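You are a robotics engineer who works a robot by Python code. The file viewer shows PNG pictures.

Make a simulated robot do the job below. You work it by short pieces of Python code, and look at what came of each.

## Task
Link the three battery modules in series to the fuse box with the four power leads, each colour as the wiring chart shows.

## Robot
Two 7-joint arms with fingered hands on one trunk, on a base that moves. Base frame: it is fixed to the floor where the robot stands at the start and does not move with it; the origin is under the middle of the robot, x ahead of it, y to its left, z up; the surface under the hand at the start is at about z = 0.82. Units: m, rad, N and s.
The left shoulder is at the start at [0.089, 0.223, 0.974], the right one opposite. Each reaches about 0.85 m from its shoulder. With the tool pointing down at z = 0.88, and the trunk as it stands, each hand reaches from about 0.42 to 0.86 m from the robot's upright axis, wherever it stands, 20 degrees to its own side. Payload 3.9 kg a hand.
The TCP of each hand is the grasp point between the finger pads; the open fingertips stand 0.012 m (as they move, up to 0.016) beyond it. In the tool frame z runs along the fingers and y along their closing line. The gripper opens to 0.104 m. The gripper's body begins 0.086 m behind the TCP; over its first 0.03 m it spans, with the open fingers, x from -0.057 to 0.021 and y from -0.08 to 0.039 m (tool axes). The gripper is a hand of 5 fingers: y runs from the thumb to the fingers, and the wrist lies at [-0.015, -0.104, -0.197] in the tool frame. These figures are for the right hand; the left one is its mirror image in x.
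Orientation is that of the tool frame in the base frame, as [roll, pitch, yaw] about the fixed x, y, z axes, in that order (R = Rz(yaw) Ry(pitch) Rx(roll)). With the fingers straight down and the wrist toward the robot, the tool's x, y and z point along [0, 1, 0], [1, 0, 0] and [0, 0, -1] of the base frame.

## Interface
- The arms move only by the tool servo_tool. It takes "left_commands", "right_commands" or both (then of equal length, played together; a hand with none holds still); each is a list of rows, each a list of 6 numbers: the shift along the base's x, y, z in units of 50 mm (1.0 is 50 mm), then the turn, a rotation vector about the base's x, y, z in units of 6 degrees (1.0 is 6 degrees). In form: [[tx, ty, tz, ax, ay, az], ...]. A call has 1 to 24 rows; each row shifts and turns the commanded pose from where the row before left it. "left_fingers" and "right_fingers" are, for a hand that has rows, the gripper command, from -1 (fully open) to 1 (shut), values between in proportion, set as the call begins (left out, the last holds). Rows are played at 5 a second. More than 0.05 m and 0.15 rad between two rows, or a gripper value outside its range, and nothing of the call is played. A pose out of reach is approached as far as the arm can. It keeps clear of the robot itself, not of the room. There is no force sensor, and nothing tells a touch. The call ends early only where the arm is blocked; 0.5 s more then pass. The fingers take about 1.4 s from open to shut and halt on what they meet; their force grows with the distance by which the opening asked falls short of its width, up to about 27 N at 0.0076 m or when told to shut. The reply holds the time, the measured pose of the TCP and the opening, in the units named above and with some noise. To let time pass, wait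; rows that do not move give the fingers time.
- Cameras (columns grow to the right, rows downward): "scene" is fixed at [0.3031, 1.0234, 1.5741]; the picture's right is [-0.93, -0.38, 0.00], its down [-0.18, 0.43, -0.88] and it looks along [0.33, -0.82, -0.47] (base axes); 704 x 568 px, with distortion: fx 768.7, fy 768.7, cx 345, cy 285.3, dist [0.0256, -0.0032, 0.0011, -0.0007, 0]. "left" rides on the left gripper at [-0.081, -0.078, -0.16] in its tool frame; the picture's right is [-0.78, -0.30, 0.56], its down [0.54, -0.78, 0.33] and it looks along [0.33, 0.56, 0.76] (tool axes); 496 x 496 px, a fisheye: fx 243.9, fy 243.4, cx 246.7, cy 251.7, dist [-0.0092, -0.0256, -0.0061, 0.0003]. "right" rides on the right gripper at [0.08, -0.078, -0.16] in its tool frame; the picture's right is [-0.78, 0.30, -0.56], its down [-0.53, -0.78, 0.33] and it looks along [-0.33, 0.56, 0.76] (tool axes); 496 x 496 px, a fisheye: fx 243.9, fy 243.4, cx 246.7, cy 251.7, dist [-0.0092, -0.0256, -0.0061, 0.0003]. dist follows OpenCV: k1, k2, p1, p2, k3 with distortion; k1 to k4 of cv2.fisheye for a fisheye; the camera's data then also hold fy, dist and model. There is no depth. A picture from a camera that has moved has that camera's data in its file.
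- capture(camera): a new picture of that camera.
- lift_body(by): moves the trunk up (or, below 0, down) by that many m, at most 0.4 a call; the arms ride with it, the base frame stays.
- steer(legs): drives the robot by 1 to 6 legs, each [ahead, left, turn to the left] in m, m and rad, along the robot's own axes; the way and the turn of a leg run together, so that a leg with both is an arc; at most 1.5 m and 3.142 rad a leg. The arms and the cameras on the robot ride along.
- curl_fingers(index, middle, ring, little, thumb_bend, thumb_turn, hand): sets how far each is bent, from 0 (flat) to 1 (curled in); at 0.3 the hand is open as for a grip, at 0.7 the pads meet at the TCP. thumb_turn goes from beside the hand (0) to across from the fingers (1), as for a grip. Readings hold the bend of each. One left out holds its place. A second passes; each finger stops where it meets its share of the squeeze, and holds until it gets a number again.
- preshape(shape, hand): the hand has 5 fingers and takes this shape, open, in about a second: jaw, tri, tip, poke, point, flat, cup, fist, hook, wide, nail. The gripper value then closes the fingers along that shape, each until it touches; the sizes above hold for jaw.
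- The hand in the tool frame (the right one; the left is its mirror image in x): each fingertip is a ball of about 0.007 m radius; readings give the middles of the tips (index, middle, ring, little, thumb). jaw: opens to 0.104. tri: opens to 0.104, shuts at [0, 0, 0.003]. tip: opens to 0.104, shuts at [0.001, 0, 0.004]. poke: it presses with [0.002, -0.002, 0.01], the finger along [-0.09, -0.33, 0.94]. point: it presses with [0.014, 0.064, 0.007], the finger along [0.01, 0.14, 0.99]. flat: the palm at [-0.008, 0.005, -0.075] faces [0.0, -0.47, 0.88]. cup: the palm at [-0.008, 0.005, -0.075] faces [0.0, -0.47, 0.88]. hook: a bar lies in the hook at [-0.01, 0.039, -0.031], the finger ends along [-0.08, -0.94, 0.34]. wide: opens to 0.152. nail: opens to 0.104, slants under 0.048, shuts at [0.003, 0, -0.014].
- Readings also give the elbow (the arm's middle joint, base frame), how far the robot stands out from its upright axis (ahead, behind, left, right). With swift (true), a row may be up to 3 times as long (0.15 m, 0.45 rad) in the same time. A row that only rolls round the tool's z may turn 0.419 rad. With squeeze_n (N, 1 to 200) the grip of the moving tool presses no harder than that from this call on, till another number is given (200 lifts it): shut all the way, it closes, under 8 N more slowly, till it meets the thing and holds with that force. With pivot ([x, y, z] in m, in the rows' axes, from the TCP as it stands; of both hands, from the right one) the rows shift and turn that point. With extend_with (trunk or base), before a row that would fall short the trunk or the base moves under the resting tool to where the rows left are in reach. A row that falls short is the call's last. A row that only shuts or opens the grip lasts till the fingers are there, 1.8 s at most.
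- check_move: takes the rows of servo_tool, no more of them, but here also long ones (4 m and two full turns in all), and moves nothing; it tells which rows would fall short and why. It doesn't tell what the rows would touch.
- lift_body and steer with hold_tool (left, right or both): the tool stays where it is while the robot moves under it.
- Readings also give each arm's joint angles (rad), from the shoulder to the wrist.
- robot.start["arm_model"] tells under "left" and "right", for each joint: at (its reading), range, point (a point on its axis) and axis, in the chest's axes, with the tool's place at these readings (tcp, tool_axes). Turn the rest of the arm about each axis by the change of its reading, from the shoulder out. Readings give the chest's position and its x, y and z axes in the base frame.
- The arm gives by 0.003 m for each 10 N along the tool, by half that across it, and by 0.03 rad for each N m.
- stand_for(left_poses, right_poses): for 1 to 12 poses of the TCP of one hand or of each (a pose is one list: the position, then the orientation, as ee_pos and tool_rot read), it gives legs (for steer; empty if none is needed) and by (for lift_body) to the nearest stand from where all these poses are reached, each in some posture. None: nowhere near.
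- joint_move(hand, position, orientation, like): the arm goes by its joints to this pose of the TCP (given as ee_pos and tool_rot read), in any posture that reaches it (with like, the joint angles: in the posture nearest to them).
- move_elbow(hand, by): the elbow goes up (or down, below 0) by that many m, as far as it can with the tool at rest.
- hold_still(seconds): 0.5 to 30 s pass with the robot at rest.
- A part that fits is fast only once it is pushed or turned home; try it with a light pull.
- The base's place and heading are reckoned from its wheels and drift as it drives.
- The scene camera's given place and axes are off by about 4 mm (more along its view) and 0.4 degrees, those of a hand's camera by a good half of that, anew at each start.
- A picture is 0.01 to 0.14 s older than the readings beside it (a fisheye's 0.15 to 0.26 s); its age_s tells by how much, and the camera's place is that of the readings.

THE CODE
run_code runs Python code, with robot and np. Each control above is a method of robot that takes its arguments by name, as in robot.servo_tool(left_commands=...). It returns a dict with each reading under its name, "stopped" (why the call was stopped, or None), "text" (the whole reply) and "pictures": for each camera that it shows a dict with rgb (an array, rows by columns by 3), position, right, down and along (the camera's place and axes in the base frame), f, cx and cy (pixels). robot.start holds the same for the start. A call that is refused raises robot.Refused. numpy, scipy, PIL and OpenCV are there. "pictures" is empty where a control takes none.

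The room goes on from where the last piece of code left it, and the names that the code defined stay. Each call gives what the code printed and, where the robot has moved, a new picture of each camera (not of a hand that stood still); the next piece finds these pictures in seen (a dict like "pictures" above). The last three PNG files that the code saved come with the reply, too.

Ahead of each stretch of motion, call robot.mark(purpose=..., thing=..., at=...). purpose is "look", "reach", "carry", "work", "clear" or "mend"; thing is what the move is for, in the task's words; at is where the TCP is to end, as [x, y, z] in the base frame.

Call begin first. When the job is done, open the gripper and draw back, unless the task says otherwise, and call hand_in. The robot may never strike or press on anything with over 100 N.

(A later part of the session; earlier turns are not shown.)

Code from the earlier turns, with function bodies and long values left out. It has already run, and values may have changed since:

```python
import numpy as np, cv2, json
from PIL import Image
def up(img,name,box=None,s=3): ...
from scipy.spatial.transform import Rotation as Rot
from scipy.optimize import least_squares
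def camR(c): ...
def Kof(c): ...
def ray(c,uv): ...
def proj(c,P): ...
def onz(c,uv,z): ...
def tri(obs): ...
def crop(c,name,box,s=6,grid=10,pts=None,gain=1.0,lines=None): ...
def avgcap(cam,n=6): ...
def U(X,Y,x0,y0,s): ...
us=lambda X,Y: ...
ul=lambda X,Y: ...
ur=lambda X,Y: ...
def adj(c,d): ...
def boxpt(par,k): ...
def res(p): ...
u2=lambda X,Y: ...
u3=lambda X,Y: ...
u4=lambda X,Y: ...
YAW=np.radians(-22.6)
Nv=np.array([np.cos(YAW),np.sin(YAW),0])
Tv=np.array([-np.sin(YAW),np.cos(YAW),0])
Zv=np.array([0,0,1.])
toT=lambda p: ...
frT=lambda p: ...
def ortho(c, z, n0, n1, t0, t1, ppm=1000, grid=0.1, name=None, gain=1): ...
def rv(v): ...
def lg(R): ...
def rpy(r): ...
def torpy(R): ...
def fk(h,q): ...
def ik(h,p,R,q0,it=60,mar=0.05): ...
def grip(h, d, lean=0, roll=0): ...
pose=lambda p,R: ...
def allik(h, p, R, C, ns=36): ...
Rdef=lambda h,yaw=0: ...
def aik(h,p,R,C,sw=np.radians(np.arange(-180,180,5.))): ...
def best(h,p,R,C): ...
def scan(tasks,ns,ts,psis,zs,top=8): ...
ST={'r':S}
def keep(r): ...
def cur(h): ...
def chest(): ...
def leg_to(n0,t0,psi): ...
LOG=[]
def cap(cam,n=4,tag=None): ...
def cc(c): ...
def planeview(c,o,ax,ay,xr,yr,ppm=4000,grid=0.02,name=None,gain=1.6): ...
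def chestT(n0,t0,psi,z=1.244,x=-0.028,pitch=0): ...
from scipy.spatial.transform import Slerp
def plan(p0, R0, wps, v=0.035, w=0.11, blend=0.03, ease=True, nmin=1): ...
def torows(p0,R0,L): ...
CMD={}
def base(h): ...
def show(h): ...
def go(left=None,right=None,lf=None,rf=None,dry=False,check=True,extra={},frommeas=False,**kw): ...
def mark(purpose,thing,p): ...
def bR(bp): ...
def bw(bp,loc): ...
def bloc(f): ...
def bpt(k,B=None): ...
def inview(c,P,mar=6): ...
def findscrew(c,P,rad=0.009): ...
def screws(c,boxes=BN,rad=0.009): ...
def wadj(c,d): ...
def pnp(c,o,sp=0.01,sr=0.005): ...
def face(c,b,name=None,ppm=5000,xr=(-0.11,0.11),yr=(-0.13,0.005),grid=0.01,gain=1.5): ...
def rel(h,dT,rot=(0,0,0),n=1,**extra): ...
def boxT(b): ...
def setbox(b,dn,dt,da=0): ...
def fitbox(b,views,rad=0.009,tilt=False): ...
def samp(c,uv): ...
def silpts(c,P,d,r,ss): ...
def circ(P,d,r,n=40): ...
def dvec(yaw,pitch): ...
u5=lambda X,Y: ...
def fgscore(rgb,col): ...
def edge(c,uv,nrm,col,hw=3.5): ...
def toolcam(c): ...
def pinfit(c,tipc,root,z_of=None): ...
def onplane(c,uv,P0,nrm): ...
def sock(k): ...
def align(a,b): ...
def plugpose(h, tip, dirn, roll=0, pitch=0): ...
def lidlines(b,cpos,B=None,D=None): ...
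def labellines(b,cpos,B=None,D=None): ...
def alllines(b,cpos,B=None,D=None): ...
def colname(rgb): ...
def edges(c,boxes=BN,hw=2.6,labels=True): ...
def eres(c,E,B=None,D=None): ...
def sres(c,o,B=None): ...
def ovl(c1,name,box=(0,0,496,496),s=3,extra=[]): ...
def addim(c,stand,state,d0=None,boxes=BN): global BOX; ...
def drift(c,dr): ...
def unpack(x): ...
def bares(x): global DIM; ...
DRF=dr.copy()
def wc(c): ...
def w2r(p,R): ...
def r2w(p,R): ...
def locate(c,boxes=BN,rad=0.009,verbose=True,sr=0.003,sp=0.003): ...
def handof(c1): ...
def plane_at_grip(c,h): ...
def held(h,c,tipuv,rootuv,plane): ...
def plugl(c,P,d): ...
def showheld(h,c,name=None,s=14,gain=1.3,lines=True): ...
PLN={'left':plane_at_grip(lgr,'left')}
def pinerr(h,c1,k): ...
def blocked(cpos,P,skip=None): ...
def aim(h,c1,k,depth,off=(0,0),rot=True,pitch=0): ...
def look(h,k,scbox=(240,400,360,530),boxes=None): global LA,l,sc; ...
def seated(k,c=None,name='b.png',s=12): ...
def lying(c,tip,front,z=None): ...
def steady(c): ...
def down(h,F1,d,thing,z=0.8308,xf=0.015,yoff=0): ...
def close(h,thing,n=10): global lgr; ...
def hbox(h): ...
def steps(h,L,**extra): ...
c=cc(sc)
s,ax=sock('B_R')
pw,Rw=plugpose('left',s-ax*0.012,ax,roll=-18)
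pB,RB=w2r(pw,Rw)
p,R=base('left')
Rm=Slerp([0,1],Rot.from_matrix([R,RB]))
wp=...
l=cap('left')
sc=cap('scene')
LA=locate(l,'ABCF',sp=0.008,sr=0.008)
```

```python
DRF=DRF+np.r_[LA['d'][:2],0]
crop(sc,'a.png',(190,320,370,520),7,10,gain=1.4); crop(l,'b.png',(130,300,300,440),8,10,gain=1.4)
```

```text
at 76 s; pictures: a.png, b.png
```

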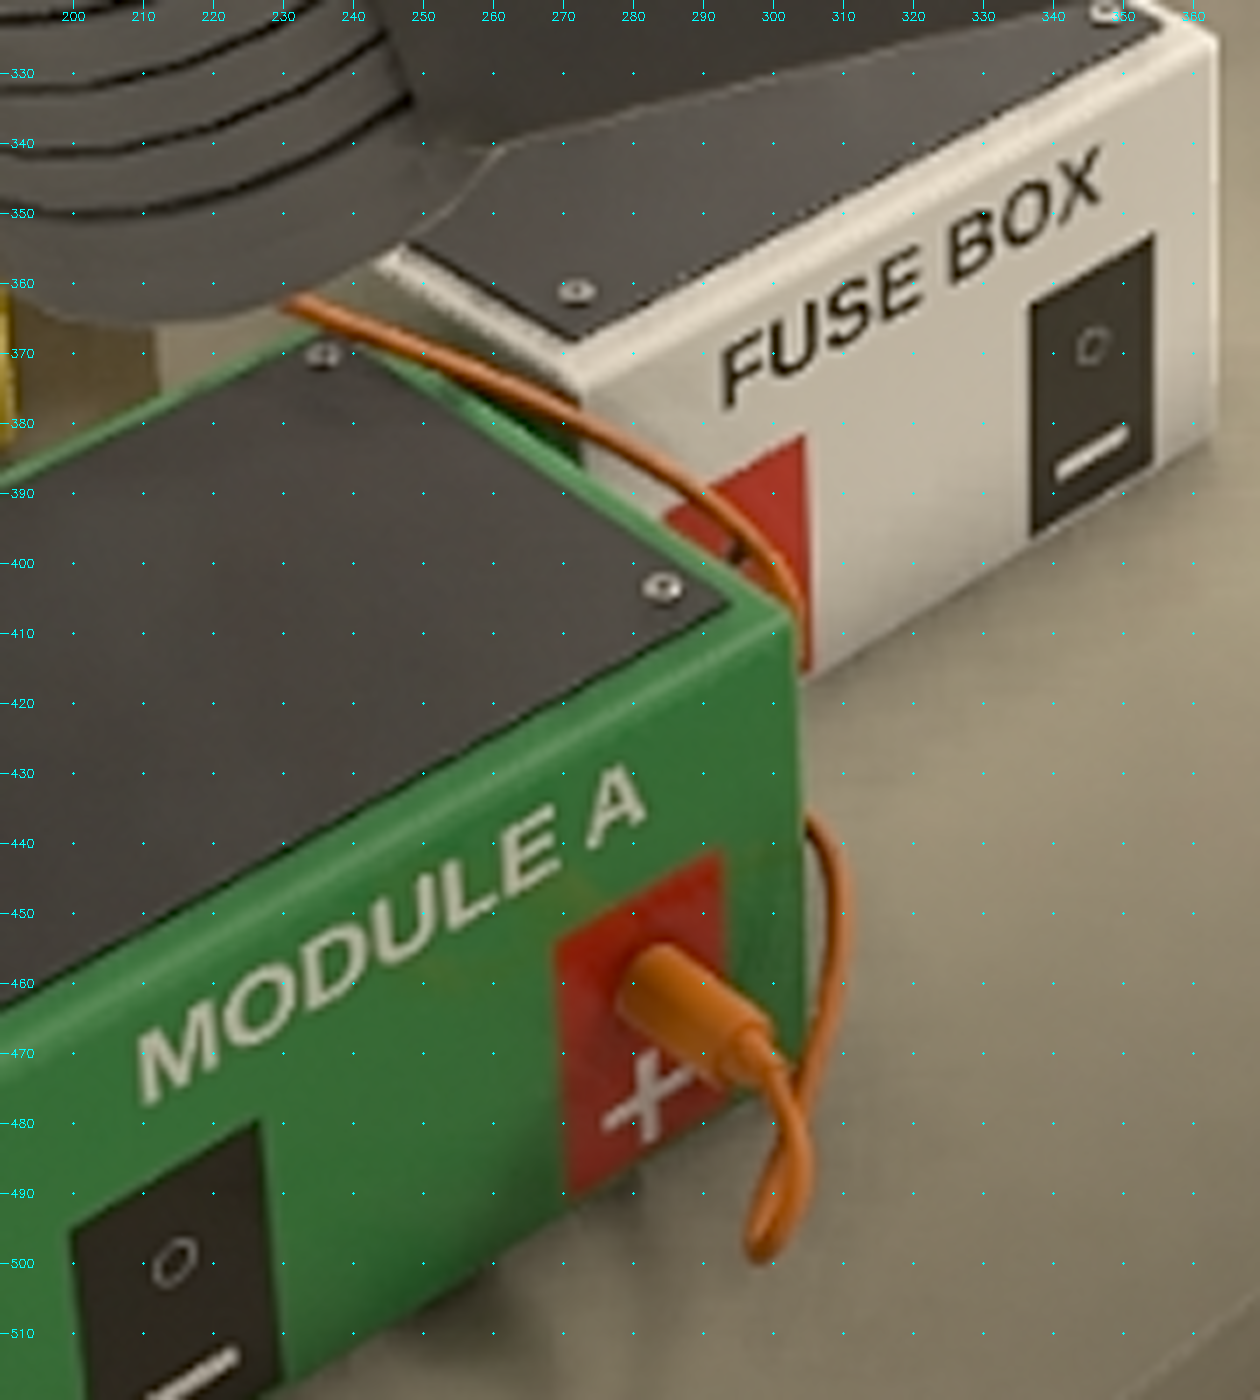

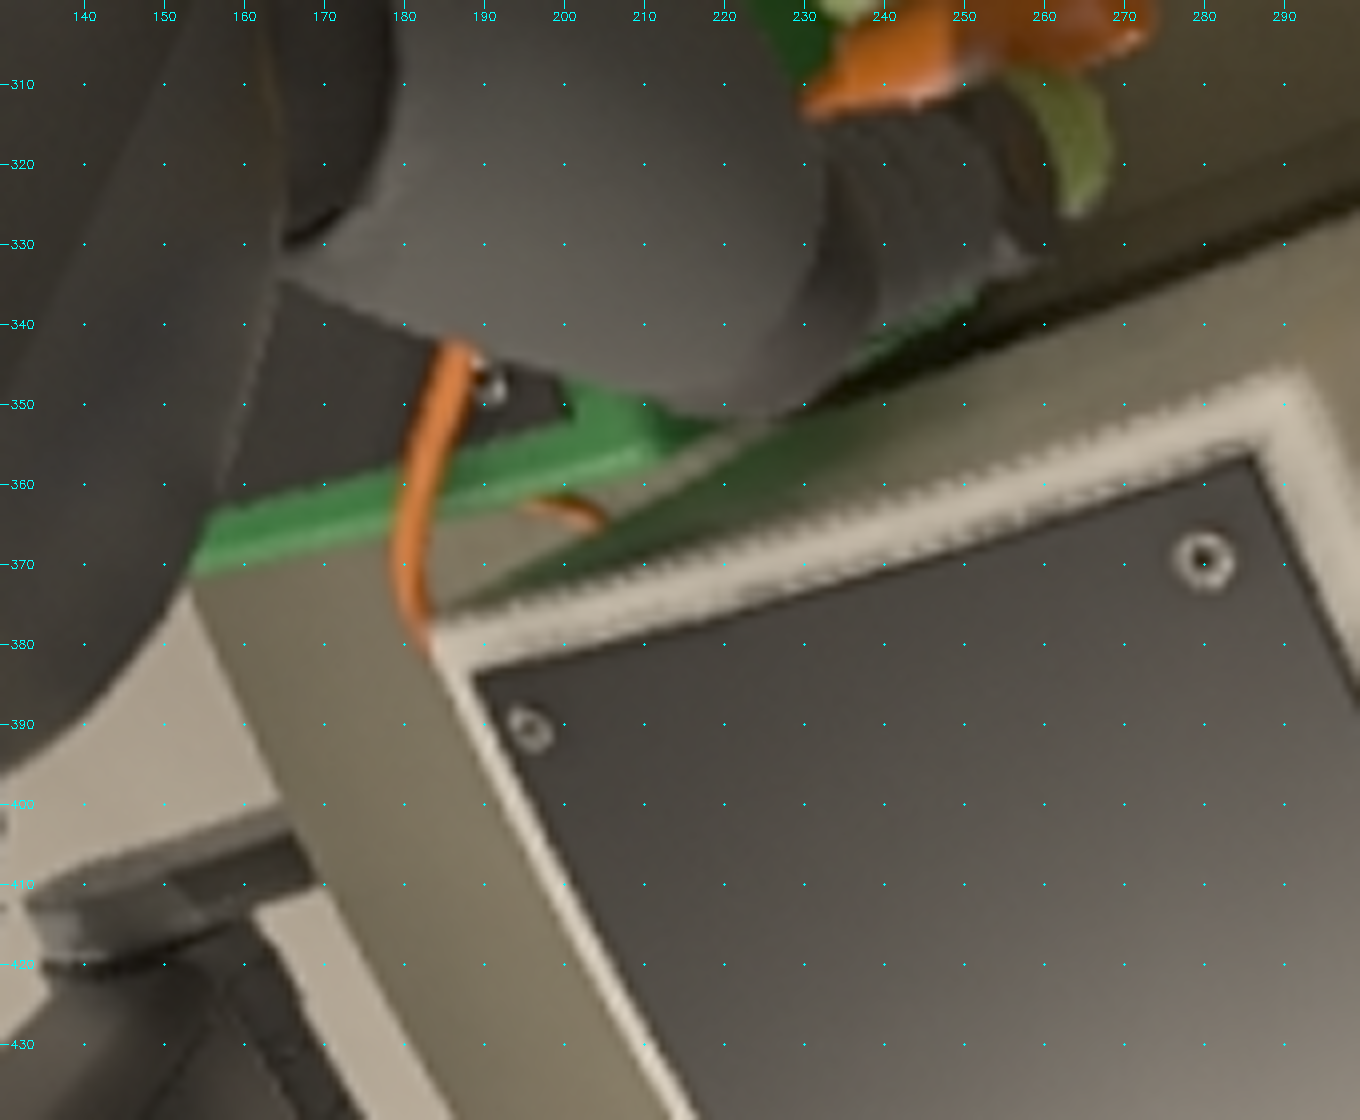

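```python
held('left',l,(300.4,276.1),(269.0,294.5),PLN['left'])
LA=locate(l,'ABCF'); pinerr('left',LA,'B_R')
p2,R2=aim('left',LA,'B_R',-0.011); ax=sock('B_R')[1]
mark('carry','orange lead',p2)
r=go(left=[(p2-ax*0.006+Zv*0.025,R2),(p2-ax*0.004,R2),(p2,R2)],v=0.018,blend=0.008)
l=cap('left'); LA=locate(l,'BCF'); pinerr('left',LA,'B_R'); showheld('left',l,'a.png',gain=1.7)
sc=cap('scene'); crop(sc,'b.png',(110,280,370,520),5,0,gain=1.4)
```

```text
held: front [-0.0156 -0.0046  0.0041] end [-0.0446 -0.0043  0.0051] len 0.0287
left 9 screws 113 edge pts; shift [-0.2  0.2 -0.8] turn [-0.04  0.01 -0.01] res 0.68 0.14
pin end vs socket (in, left, up) mm [-14.8   3.4  98.8] yaw 3.9 pitch up -1.4
t=77.6 left T=[0.7516 0.5316 0.8753] w=0.0 q=[1.049, 0.864, -1.244, 1.496, 0.953, -1.62, 2.192] elb=[0.4704 0.6472 1.135 ] err_mm=[ 1.1 -1.9  1.2] err_deg=[ 0.   -0.01 -0.29]
left 4 screws 37 edge pts; shift [-2.8  2.  -0.5] turn [-0.41 -0.1   0.04] res 0.42 0.12
pin end vs socket (in, left, up) mm [-10.9  -1.5   2. ] yaw -0.2 pitch up 0.1
at 78 s; pictures: scene, left, a.png, b.png
```

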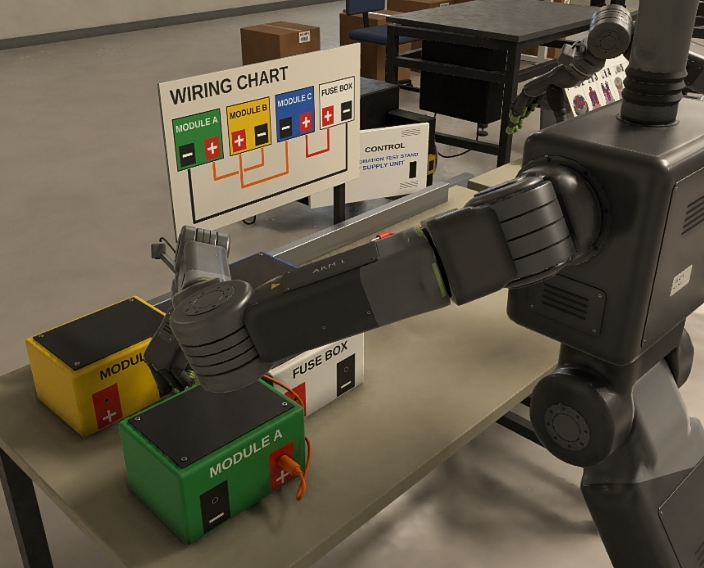

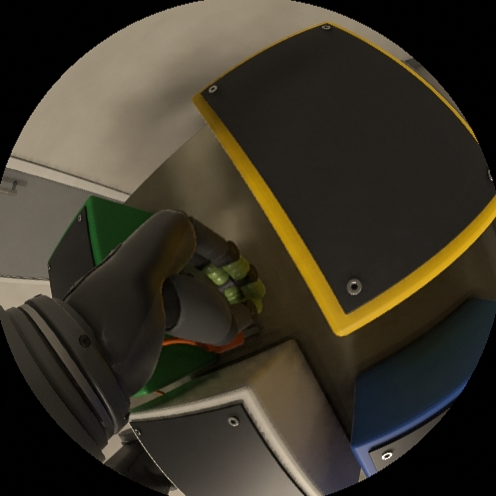

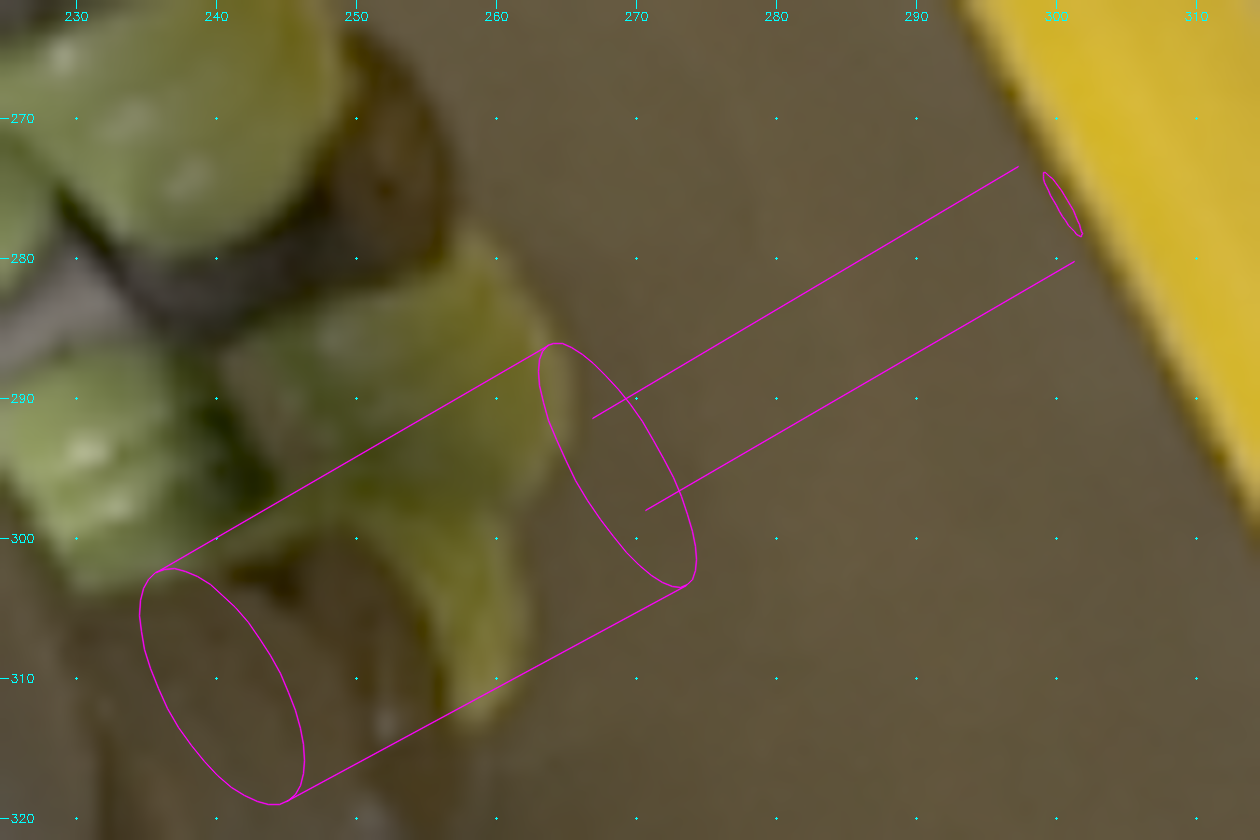

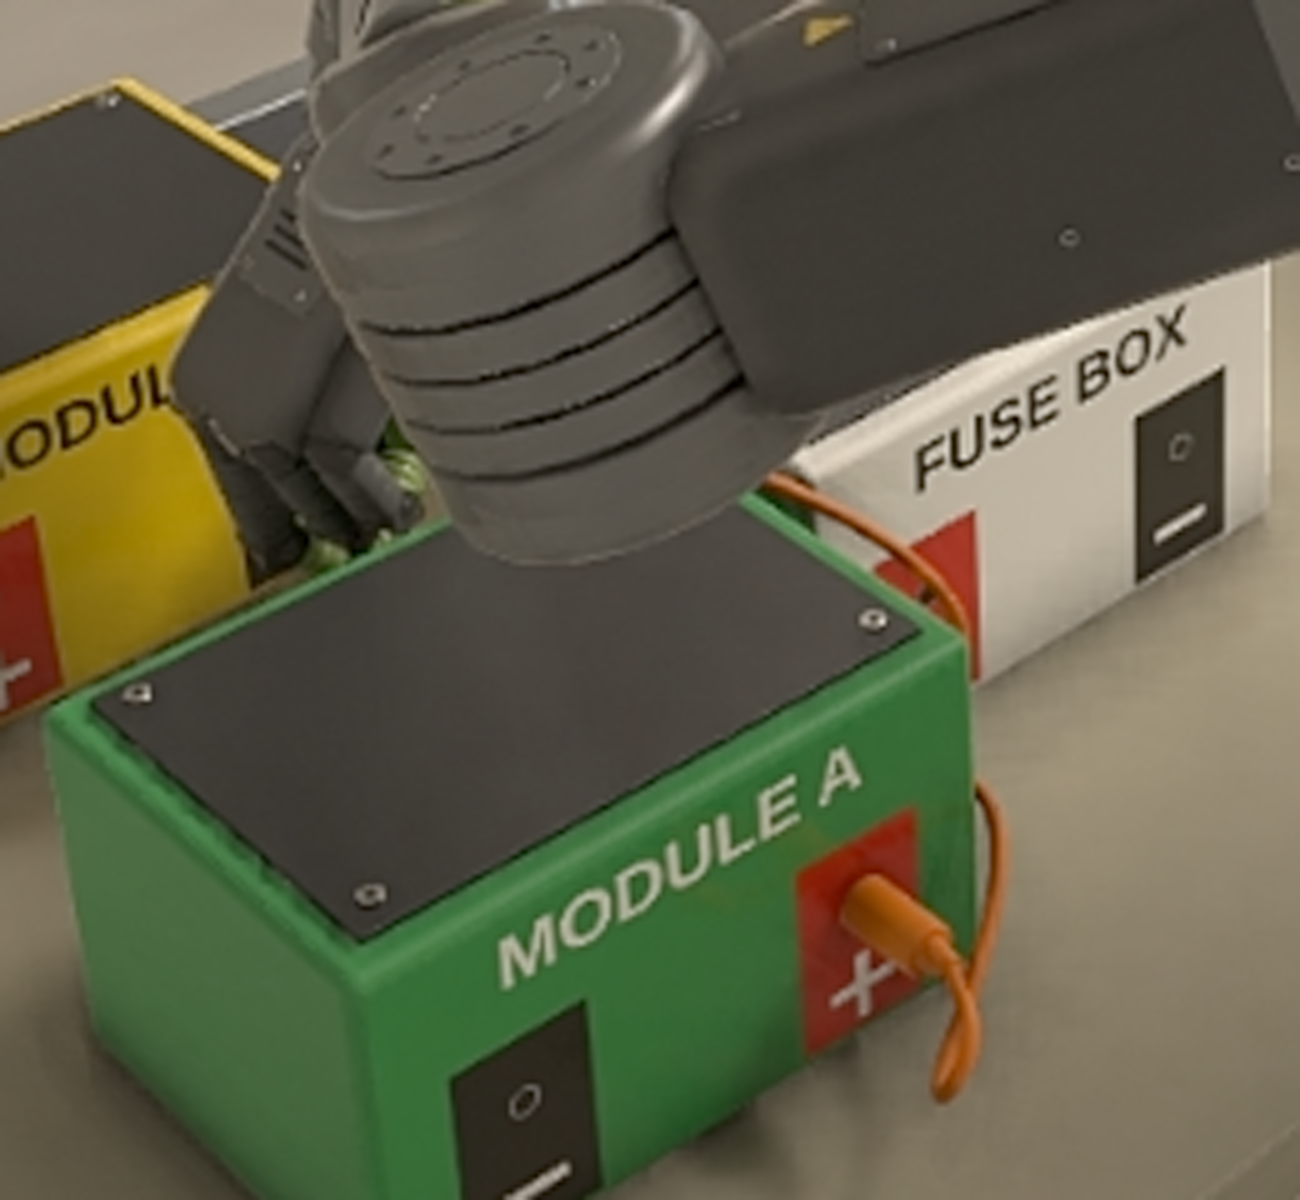

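```python
ldrop=l; LD=locate(l,'ABCF')
crop(l,'a.png',(135,300,285,420),10,10,gain=1.8)
print(ST['r']['left_fingertips'])
for c in LOG:
    if c['cam']=='left' and c['st']['t']>41: print(c['st']['t'],c['st']['left_gripper_width'],np.array(c['st']['left_fingertips'])[[0,1,4]].ravel())
```

```text
left 5 screws 41 edge pts; shift [-2.4  1.8 -0.4] turn [-0.32  0.05  0.09] res 0.72 0.07
[[-0.0093, 0.0063, 0.0037], [0.0089, 0.0045, 0.004], [0.0255, -0.0066, -0.0584], [0.0361, -0.0076, -0.0638], [0.0004, -0.0076, 0.0027]]
41.7 0.0098 [-0.0092  0.0086  0.0041  0.0089  0.0101  0.0034 -0.0001 -0.0163  0.0032]
43.2 0.0088 [-0.0092  0.0086  0.0041  0.0089  0.0101  0.0034 -0.0001 -0.0163  0.0032]
47.8 0.009 [-0.0092  0.0086  0.0041  0.0089  0.0101  0.0034 -0.0001 -0.0163  0.0032]
49.3 0.009 [-0.0092  0.0086  0.0041  0.0089  0.0101  0.0034 -0.0001 -0.0163  0.0032]
50.5 0.0084 [-0.0092  0.0086  0.0041  0.0089  0.0101  0.0034 -0.0001 -0.0163  0.0032]
51.5 0.0081 [-0.0077  0.0092  0.0037  0.0089  0.0101  0.0034  0.0006 -0.0166  0.0034]
52.8 0.0079 [-0.0077  0.0092  0.0037  0.0089  0.0101  0.0034  0.0022 -0.0165  0.0031]
54.0 0.0077 [-0.0077  0.0092  0.0037  0.0104  0.0095  0.0043  0.002  -0.015   0.0031]
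55.0 0.0076 [-0.0088  0.0088  0.0037  0.0104  0.0095  0.0043 -0.0004 -0.0158  0.0029]
55.9 0.0179 [-0.0082  0.0144  0.0049  0.0098  0.0157  0.0043  0.     -0.0209  0.003 ]
60.8 0.0316 [-0.0087  0.0219  0.0044  0.0091  0.022   0.0023 -0.0001 -0.0232  0.0033]
62.4 0.0317 [-0.0087  0.0219  0.0044  0.0091  0.022   0.0023 -0.0001 -0.0232  0.0033]
65.3 0.0069 [-0.0092  0.0077  0.0038  0.0075  0.009   0.0048 -0.0005 -0.0163  0.0033]
66.8 0.0075 [-0.0092  0.0077  0.0038  0.009   0.0094  0.0038 -0.0005 -0.0167  0.0025]
70.9 0.0071 [-0.0092  0.0077  0.0038  0.009   0.0106  0.0037  0.0002 -0.0172  0.0027]
75.6 0.0068 [-0.0073  0.0086  0.0041  0.0092  0.0085  0.0034 -0.0007 -0.0173  0.0028]
77.6 0.0 [-0.0093  0.0063  0.0037  0.0089  0.0045  0.004   0.0004 -0.0076  0.0027]
at 78 s; pictures: a.png
```

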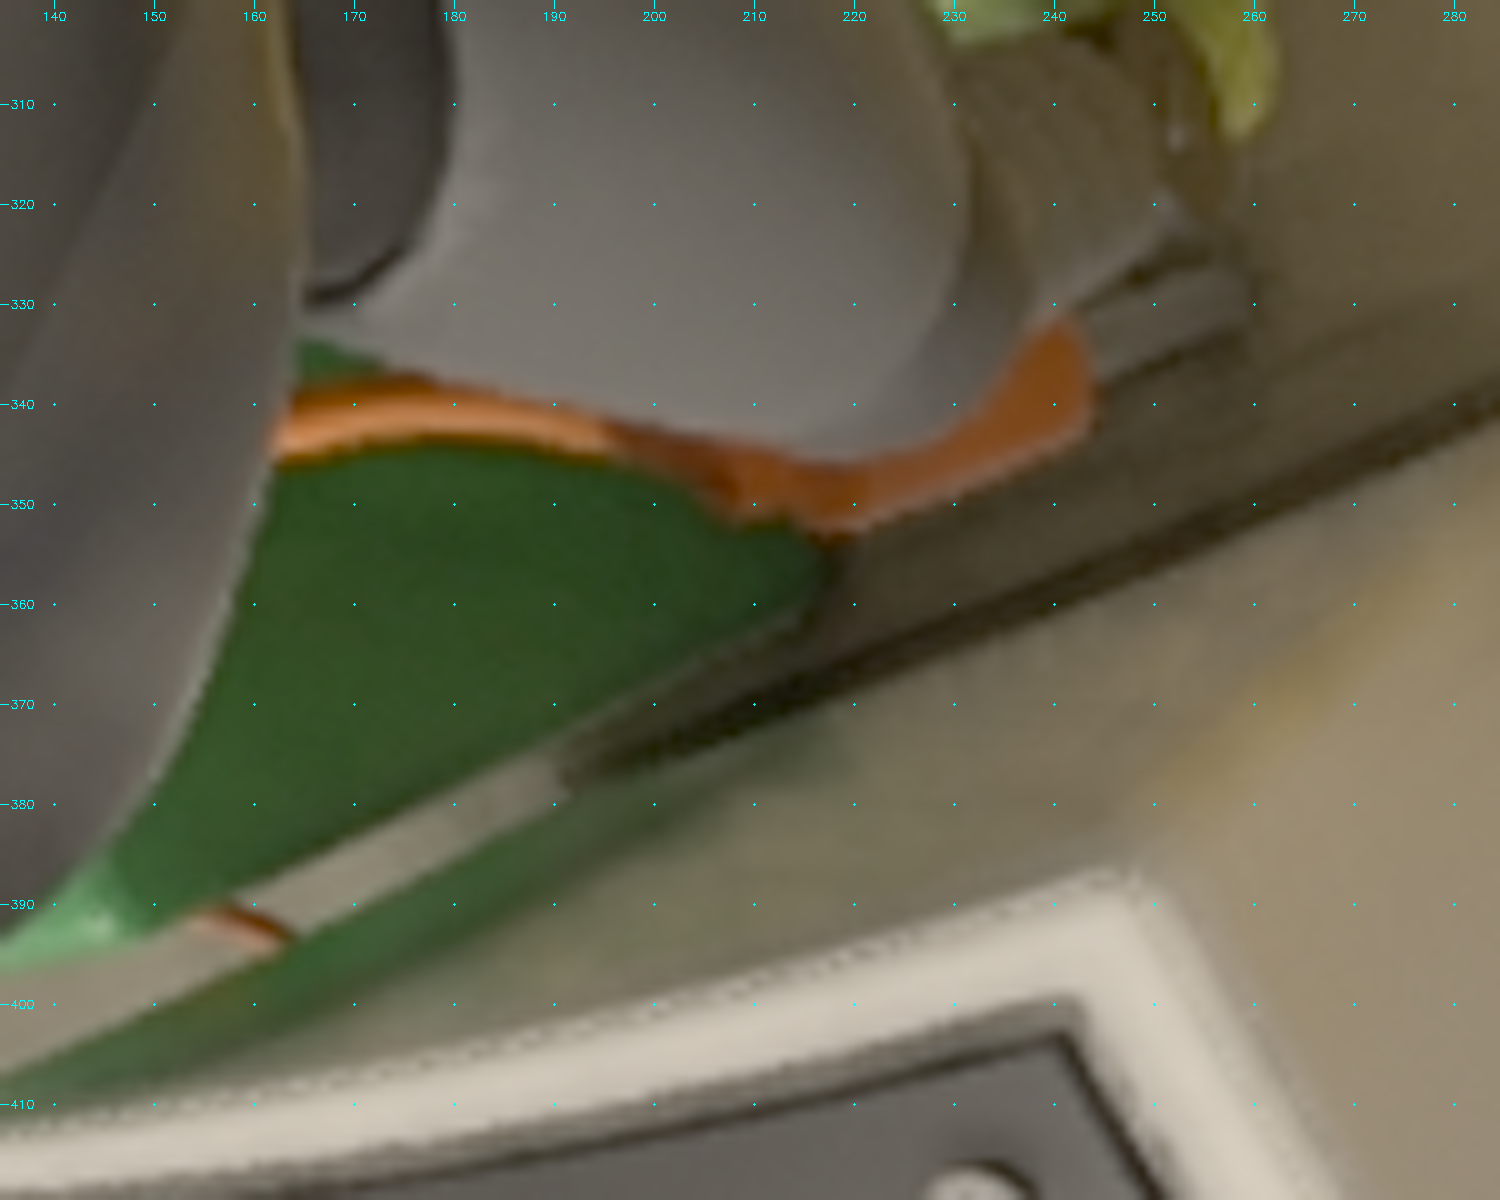

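```python
def ondist(c,uv,P,L):
    dd=ray(c,uv); o=c['position']-P; b=o@dd; disc=b*b-(o@o-L*L)
    return [c['position']+dd*(-b+s*np.sqrt(max(disc,0))) for s in (-1,1)]
print(toT(LD['position']))
ims=[]
for zt in (0.824,0.84):
    T=onz(LD,(258.5,329.2),zt); F=ondist(LD,(240.5,337),T,0.029)[0]; dd=(T-F)/np.linalg.norm(T-F); print(toT(T),toT(F),toT(dd),toT(F-dd*0.036))
    ims.append(crop(l,None,(190,315,275,365),14,10,gain=1.8,lines=plugl(LD,F,dd)))
Image.fromarray(np.vstack(ims)).save('a.png')
```

```text
[0.8337 0.5082 1.0549]
[0.7296 0.5035 0.824 ] [0.7221 0.5049 0.852 ] [ 0.258  -0.0473 -0.965 ] [0.7129 0.5066 0.8867]
[0.7368 0.5039 0.84  ] [0.7312 0.5052 0.8684] [ 0.1953 -0.0453 -0.9797] [0.7242 0.5068 0.9037]
at 78 s; pictures: a.png
```

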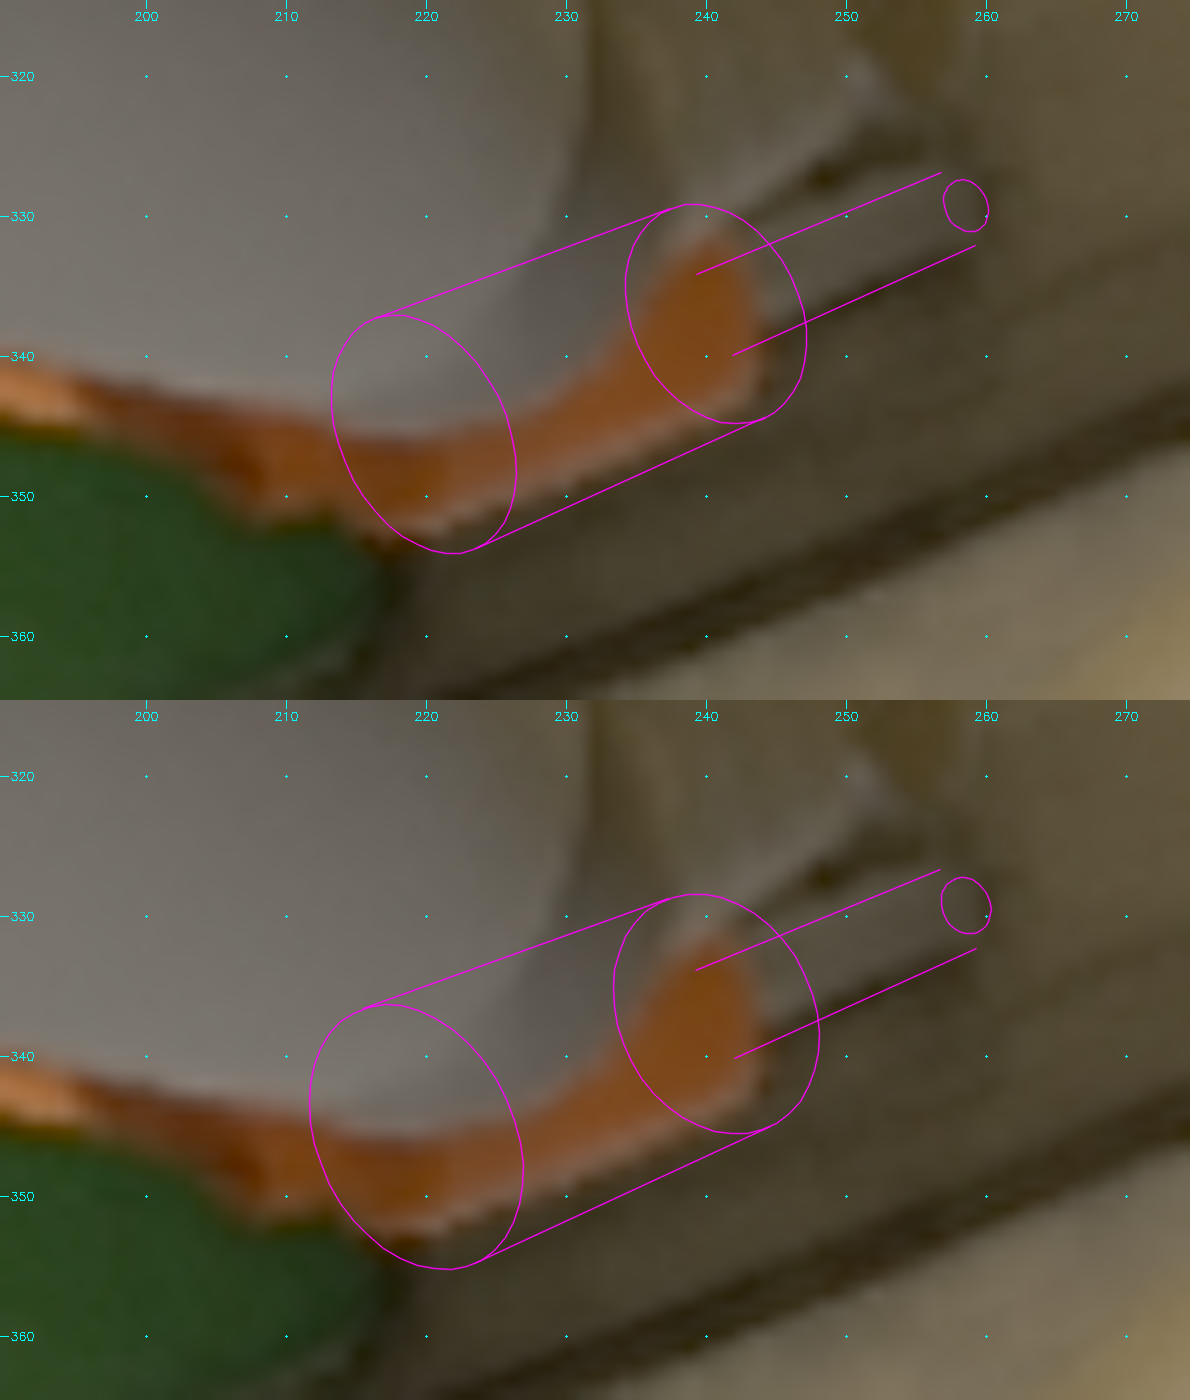

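```python
Rq=grip('left',Nv,-12,-22); pq=frT([0.735,0.565,0.905])
mark('mend','orange lead',pq)
r=go(left=[(pq,Rq)],lf=0.25,v=0.012)
l=cap('left'); LE=locate(l,'ABCF')
crop(l,'a.png',(170,310,300,410),11,10,gain=1.8); print(r['left_fingertips'])
```

```text
t=79.4 left T=[0.7357 0.5626 0.9064] w=0.0385 q=[1.136, 0.859, -1.22, 1.314, 1.121, -1.77, 1.869] elb=[0.4767 0.6467 1.1509] err_mm=[ 0.7 -2.4  1.4] err_deg=[-0.21  0.08  0.  ]
left 3 screws 56 edge pts; shift [-2.4  0.4  0.9] turn [-0.09 -0.08  0.08] res 0.6 0.09
[[-0.0096, 0.0278, 0.0038], [0.008, 0.0263, 0.0045], [0.0257, -0.0064, -0.0552], [0.0356, -0.0079, -0.0617], [0.0004, -0.0268, 0.003]]
at 79 s; pictures: scene, left, a.png
```

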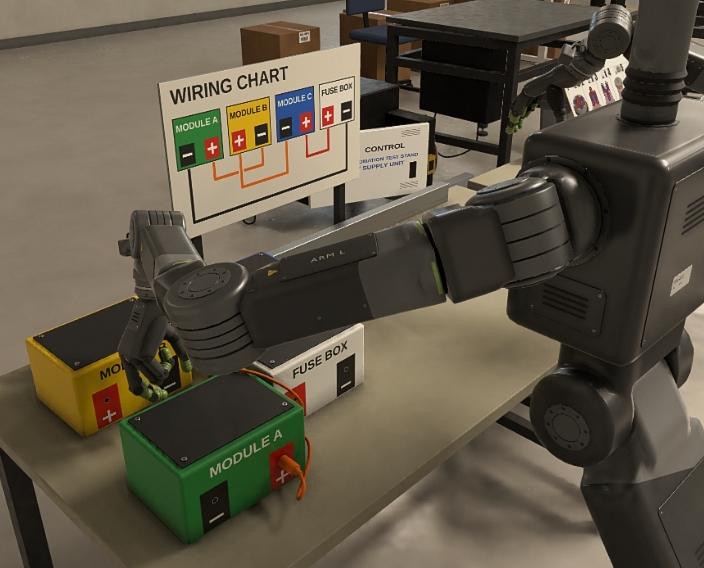

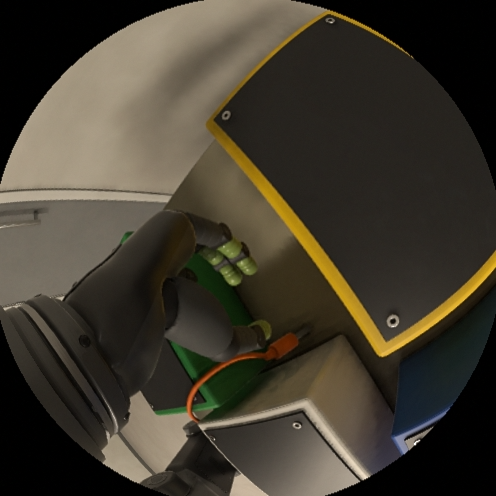

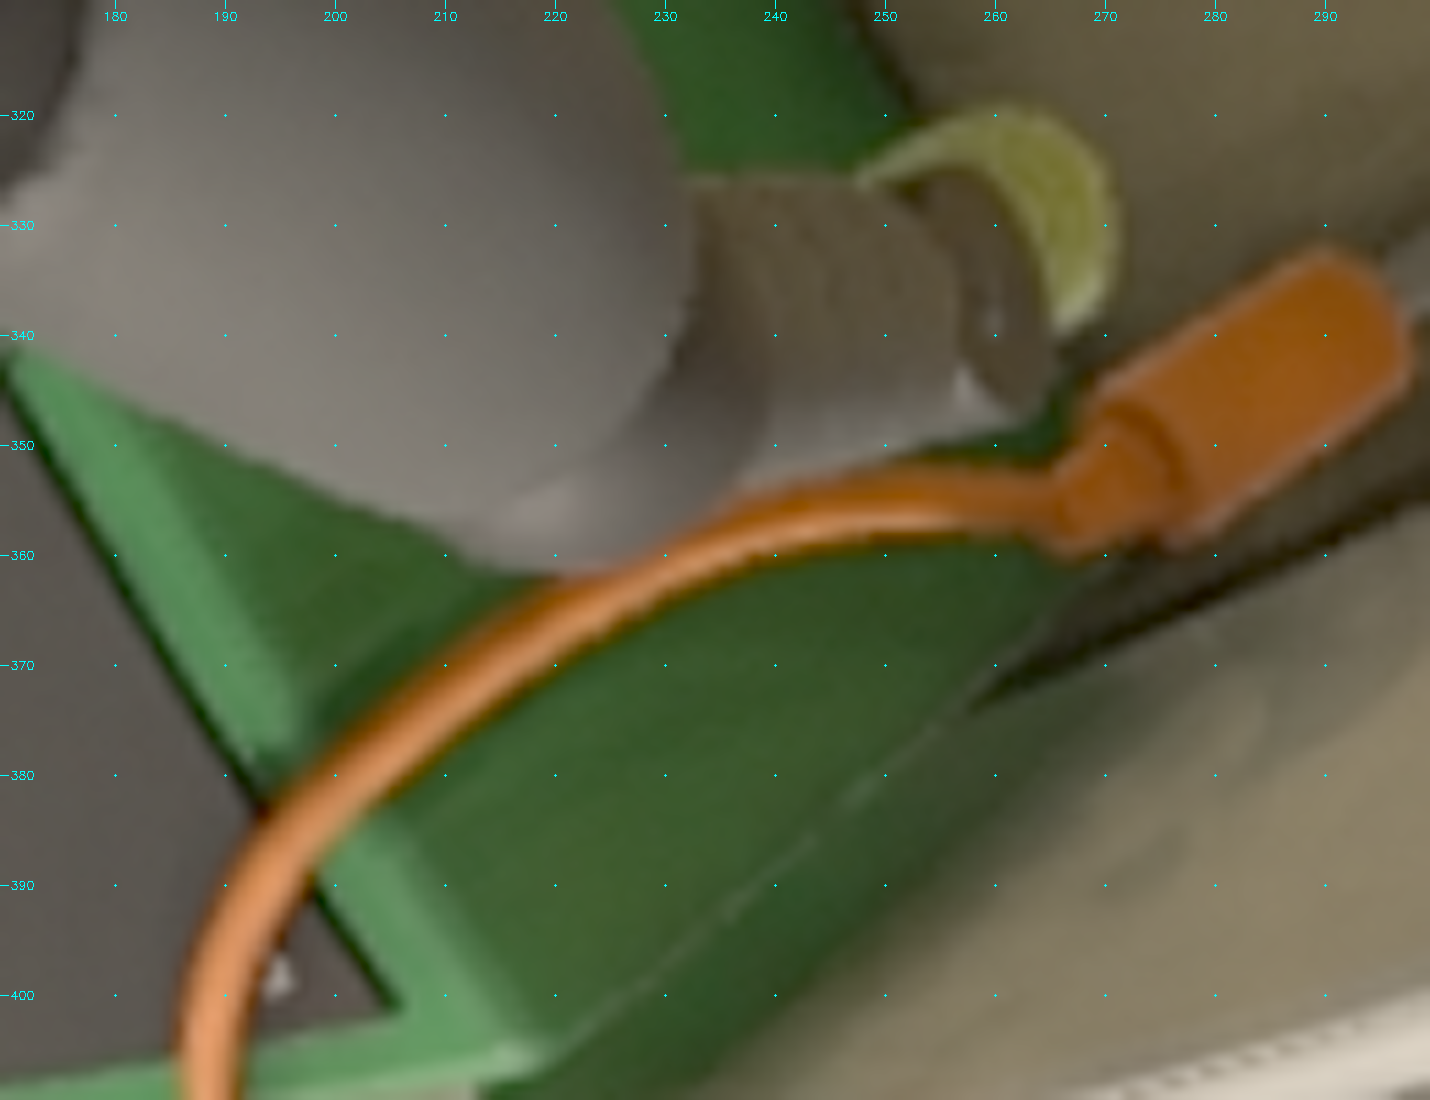

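```python
crop(l,'b.png',(255,310,325,370),16,5,gain=2.0)
oE=dict(tip=(311.3,326.6),front=(291.5,339.0),rear=(272.8,352.6)); oD=dict(tip=(258.0,329.4),front=(237.5,337.6),rear=(216.5,345.5))
def f(x):
    F=x[:3]; dd=dvec(x[3],x[4]); r=[]
    for c,o,w in ((LE,oE,0.5),(LD,oD,0.9)):
        for k,sv in (('tip',0.029),('front',0),('rear',-0.028)): r+=list((proj(c,F+dd*sv)-o[k])/w)
    return np.array(r)
s_=least_squares(f,np.r_[frT([0.717,0.505,0.85]),YAW,-1.1],x_scale=[1e-3]*3+[0.03]*2); F=s_.x[:3]; dd=dvec(*s_.x[3:]); print(toT(F),toT(dd),toT(F+dd*0.029),toT(F-dd*0.014),s_.fun.round(1),np.sqrt(np.diag(np.linalg.inv(s_.jac.T@s_.jac))))
Image.fromarray(np.vstack([crop(l,None,(245,315,330,365),14,10,gain=1.8,lines=plugl(LE,F,dd)),crop(ldrop,None,(190,315,275,365),14,10,gain=1.8,lines=plugl(LD,F,dd))])).save('a.png')
```

```text
[0.7154 0.5053 0.844 ] [ 0.4265 -0.07   -0.9018] [0.7278 0.5033 0.8178] [0.7095 0.5063 0.8566] [-2.   0.3  1.8  0.4 -0.3 -0.7  1.5 -0.5  1.  -0.2 -1.6  0.9] [0.0022 0.0005 0.0034 0.031  0.0307]
at 79 s; pictures: b.png, a.png
```

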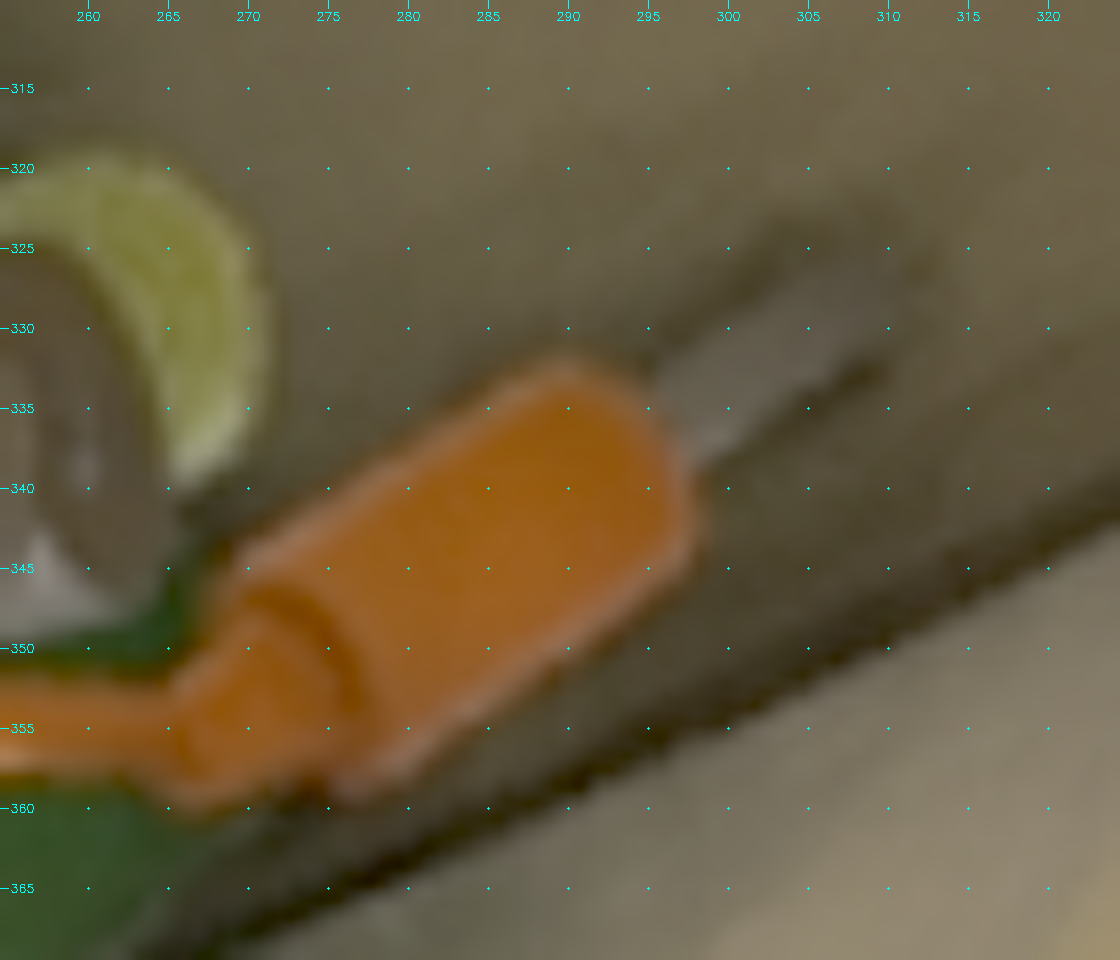

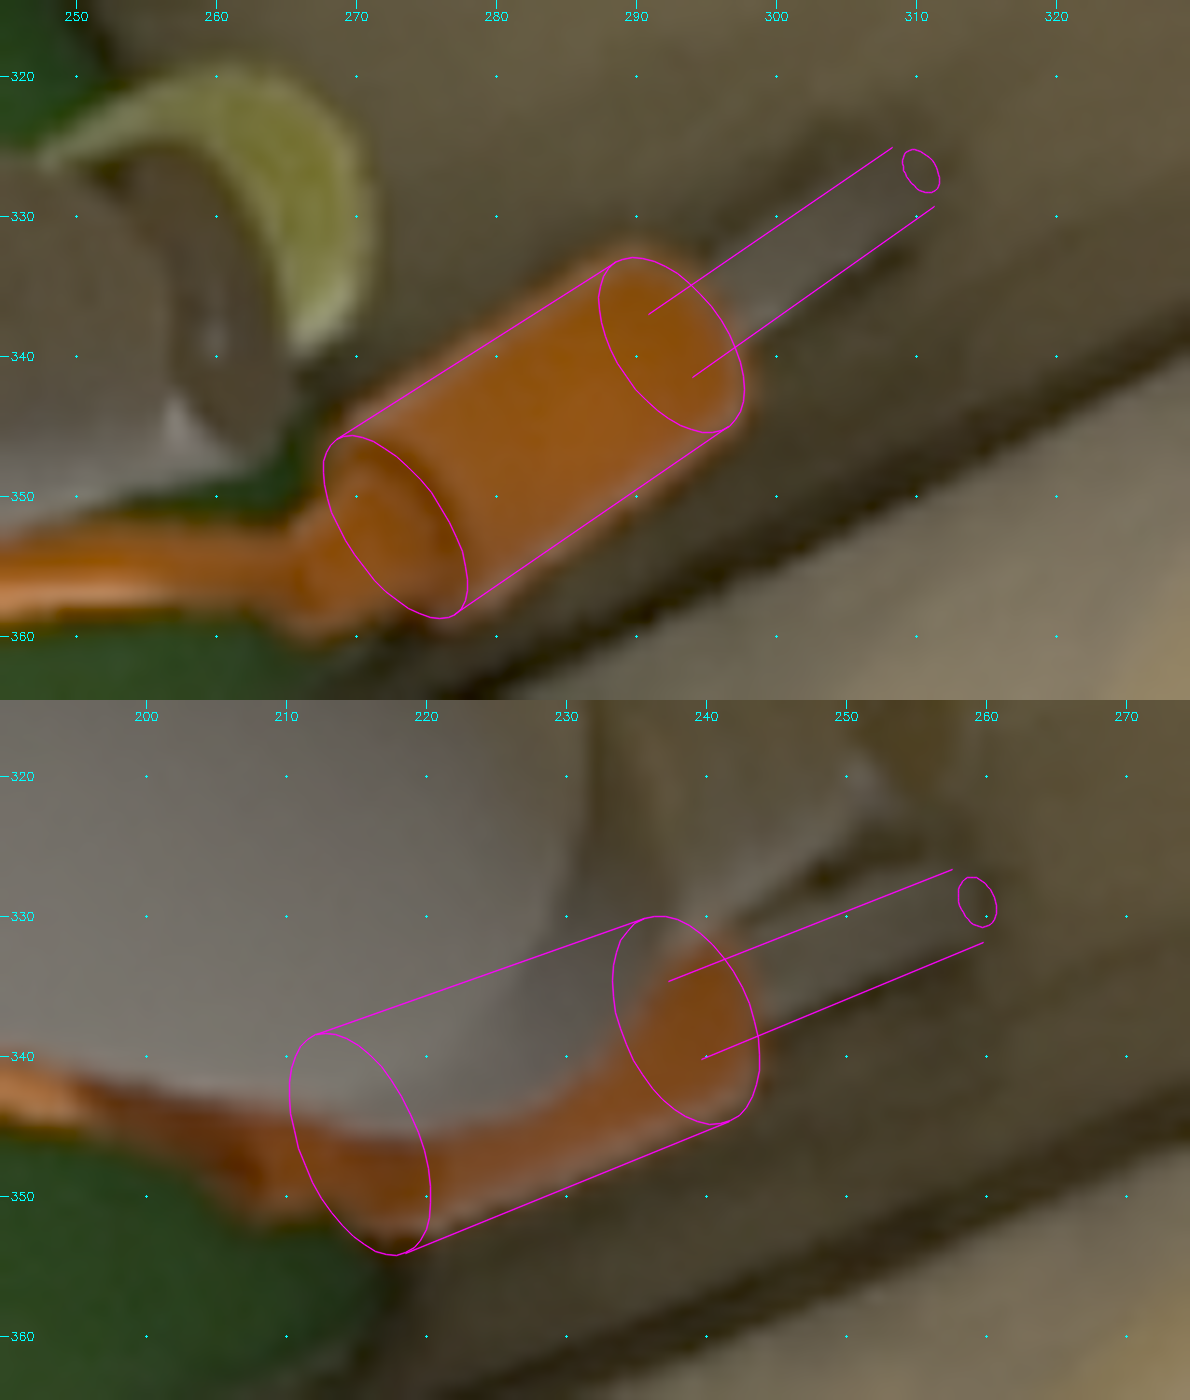

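```python
mark('mend','orange lead',frT([0.7115,0.514,0.863]))
r=keep(robot.preshape(shape='tip',hand='left')); print(r['left_fingertips'],r['left_bend'])
Rk=grip('left',Nv,-20,-24); Cb=frT([0.7112,0.5063,0.8618])
pk,Rk2=w2r(Cb+Tv*0.008-Rk[:,2]*0.003,Rk); pk=pk+frT([0.002,0,0])
pre=pk-Rk2[:,2]*0.03+Nv*0.006
r=go(left=[(pre,Rk2)],lf=0.27,v=0.01)
l=cap('left'); LE=locate(l,'ABCF'); print(r['left_fingertips'])
p,R=handof(LE); tips=p+np.array(r['left_fingertips'])@R.T; print(toT(tips),toT(p),'body in tool',R.T@(Cb-p))
ddk=frT([0.41,-0.07,-0.91]); ddk/=np.linalg.norm(ddk)
crop(l,'a.png',(170,240,320,380),9,10,gain=1.8,pts=proj(LE,tips),lines=plugl(LE,Cb+ddk*0.014,ddk))
```

```text
[[-0.0009, 0.0568, 0.0019], [0.0087, -0.0035, -0.0436], [0.0257, -0.0064, -0.0552], [0.0356, -0.0079, -0.0617], [0.0, -0.0583, 0.0017]] [0.32, 0.91, 0.95, 0.96, 0.3, 0.97]
t=82.4 left T=[0.7206 0.5255 0.8906] w=0.0383 q=[1.131, 0.77, -1.255, 1.262, 1.171, -1.834, 1.847] elb=[0.4937 0.6227 1.1439] err_mm=[-0.1 -2.6  0.5] err_deg=[0.06 0.06 0.06]
left 4 screws 45 edge pts; shift [-2.1 -0.1  0.3] turn [-0.14  0.02  0.05] res 0.35 0.13
[[-0.0005, 0.0255, 0.0048], [0.0088, -0.0044, -0.047], [0.0257, -0.0064, -0.0552], [0.0356, -0.0079, -0.0617], [-0.0015, -0.0275, 0.0031]]
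[[0.7264 0.5469 0.8769]
 [0.7353 0.5406 0.9364]
 [0.7222 0.5443 0.9496]
 [0.7151 0.5468 0.9588]
 [0.7279 0.4989 0.8996]] [0.7275 0.5255 0.8916] body in tool [ 0.0034 -0.0054  0.0384]
at 82 s; pictures: scene, left, a.png
```

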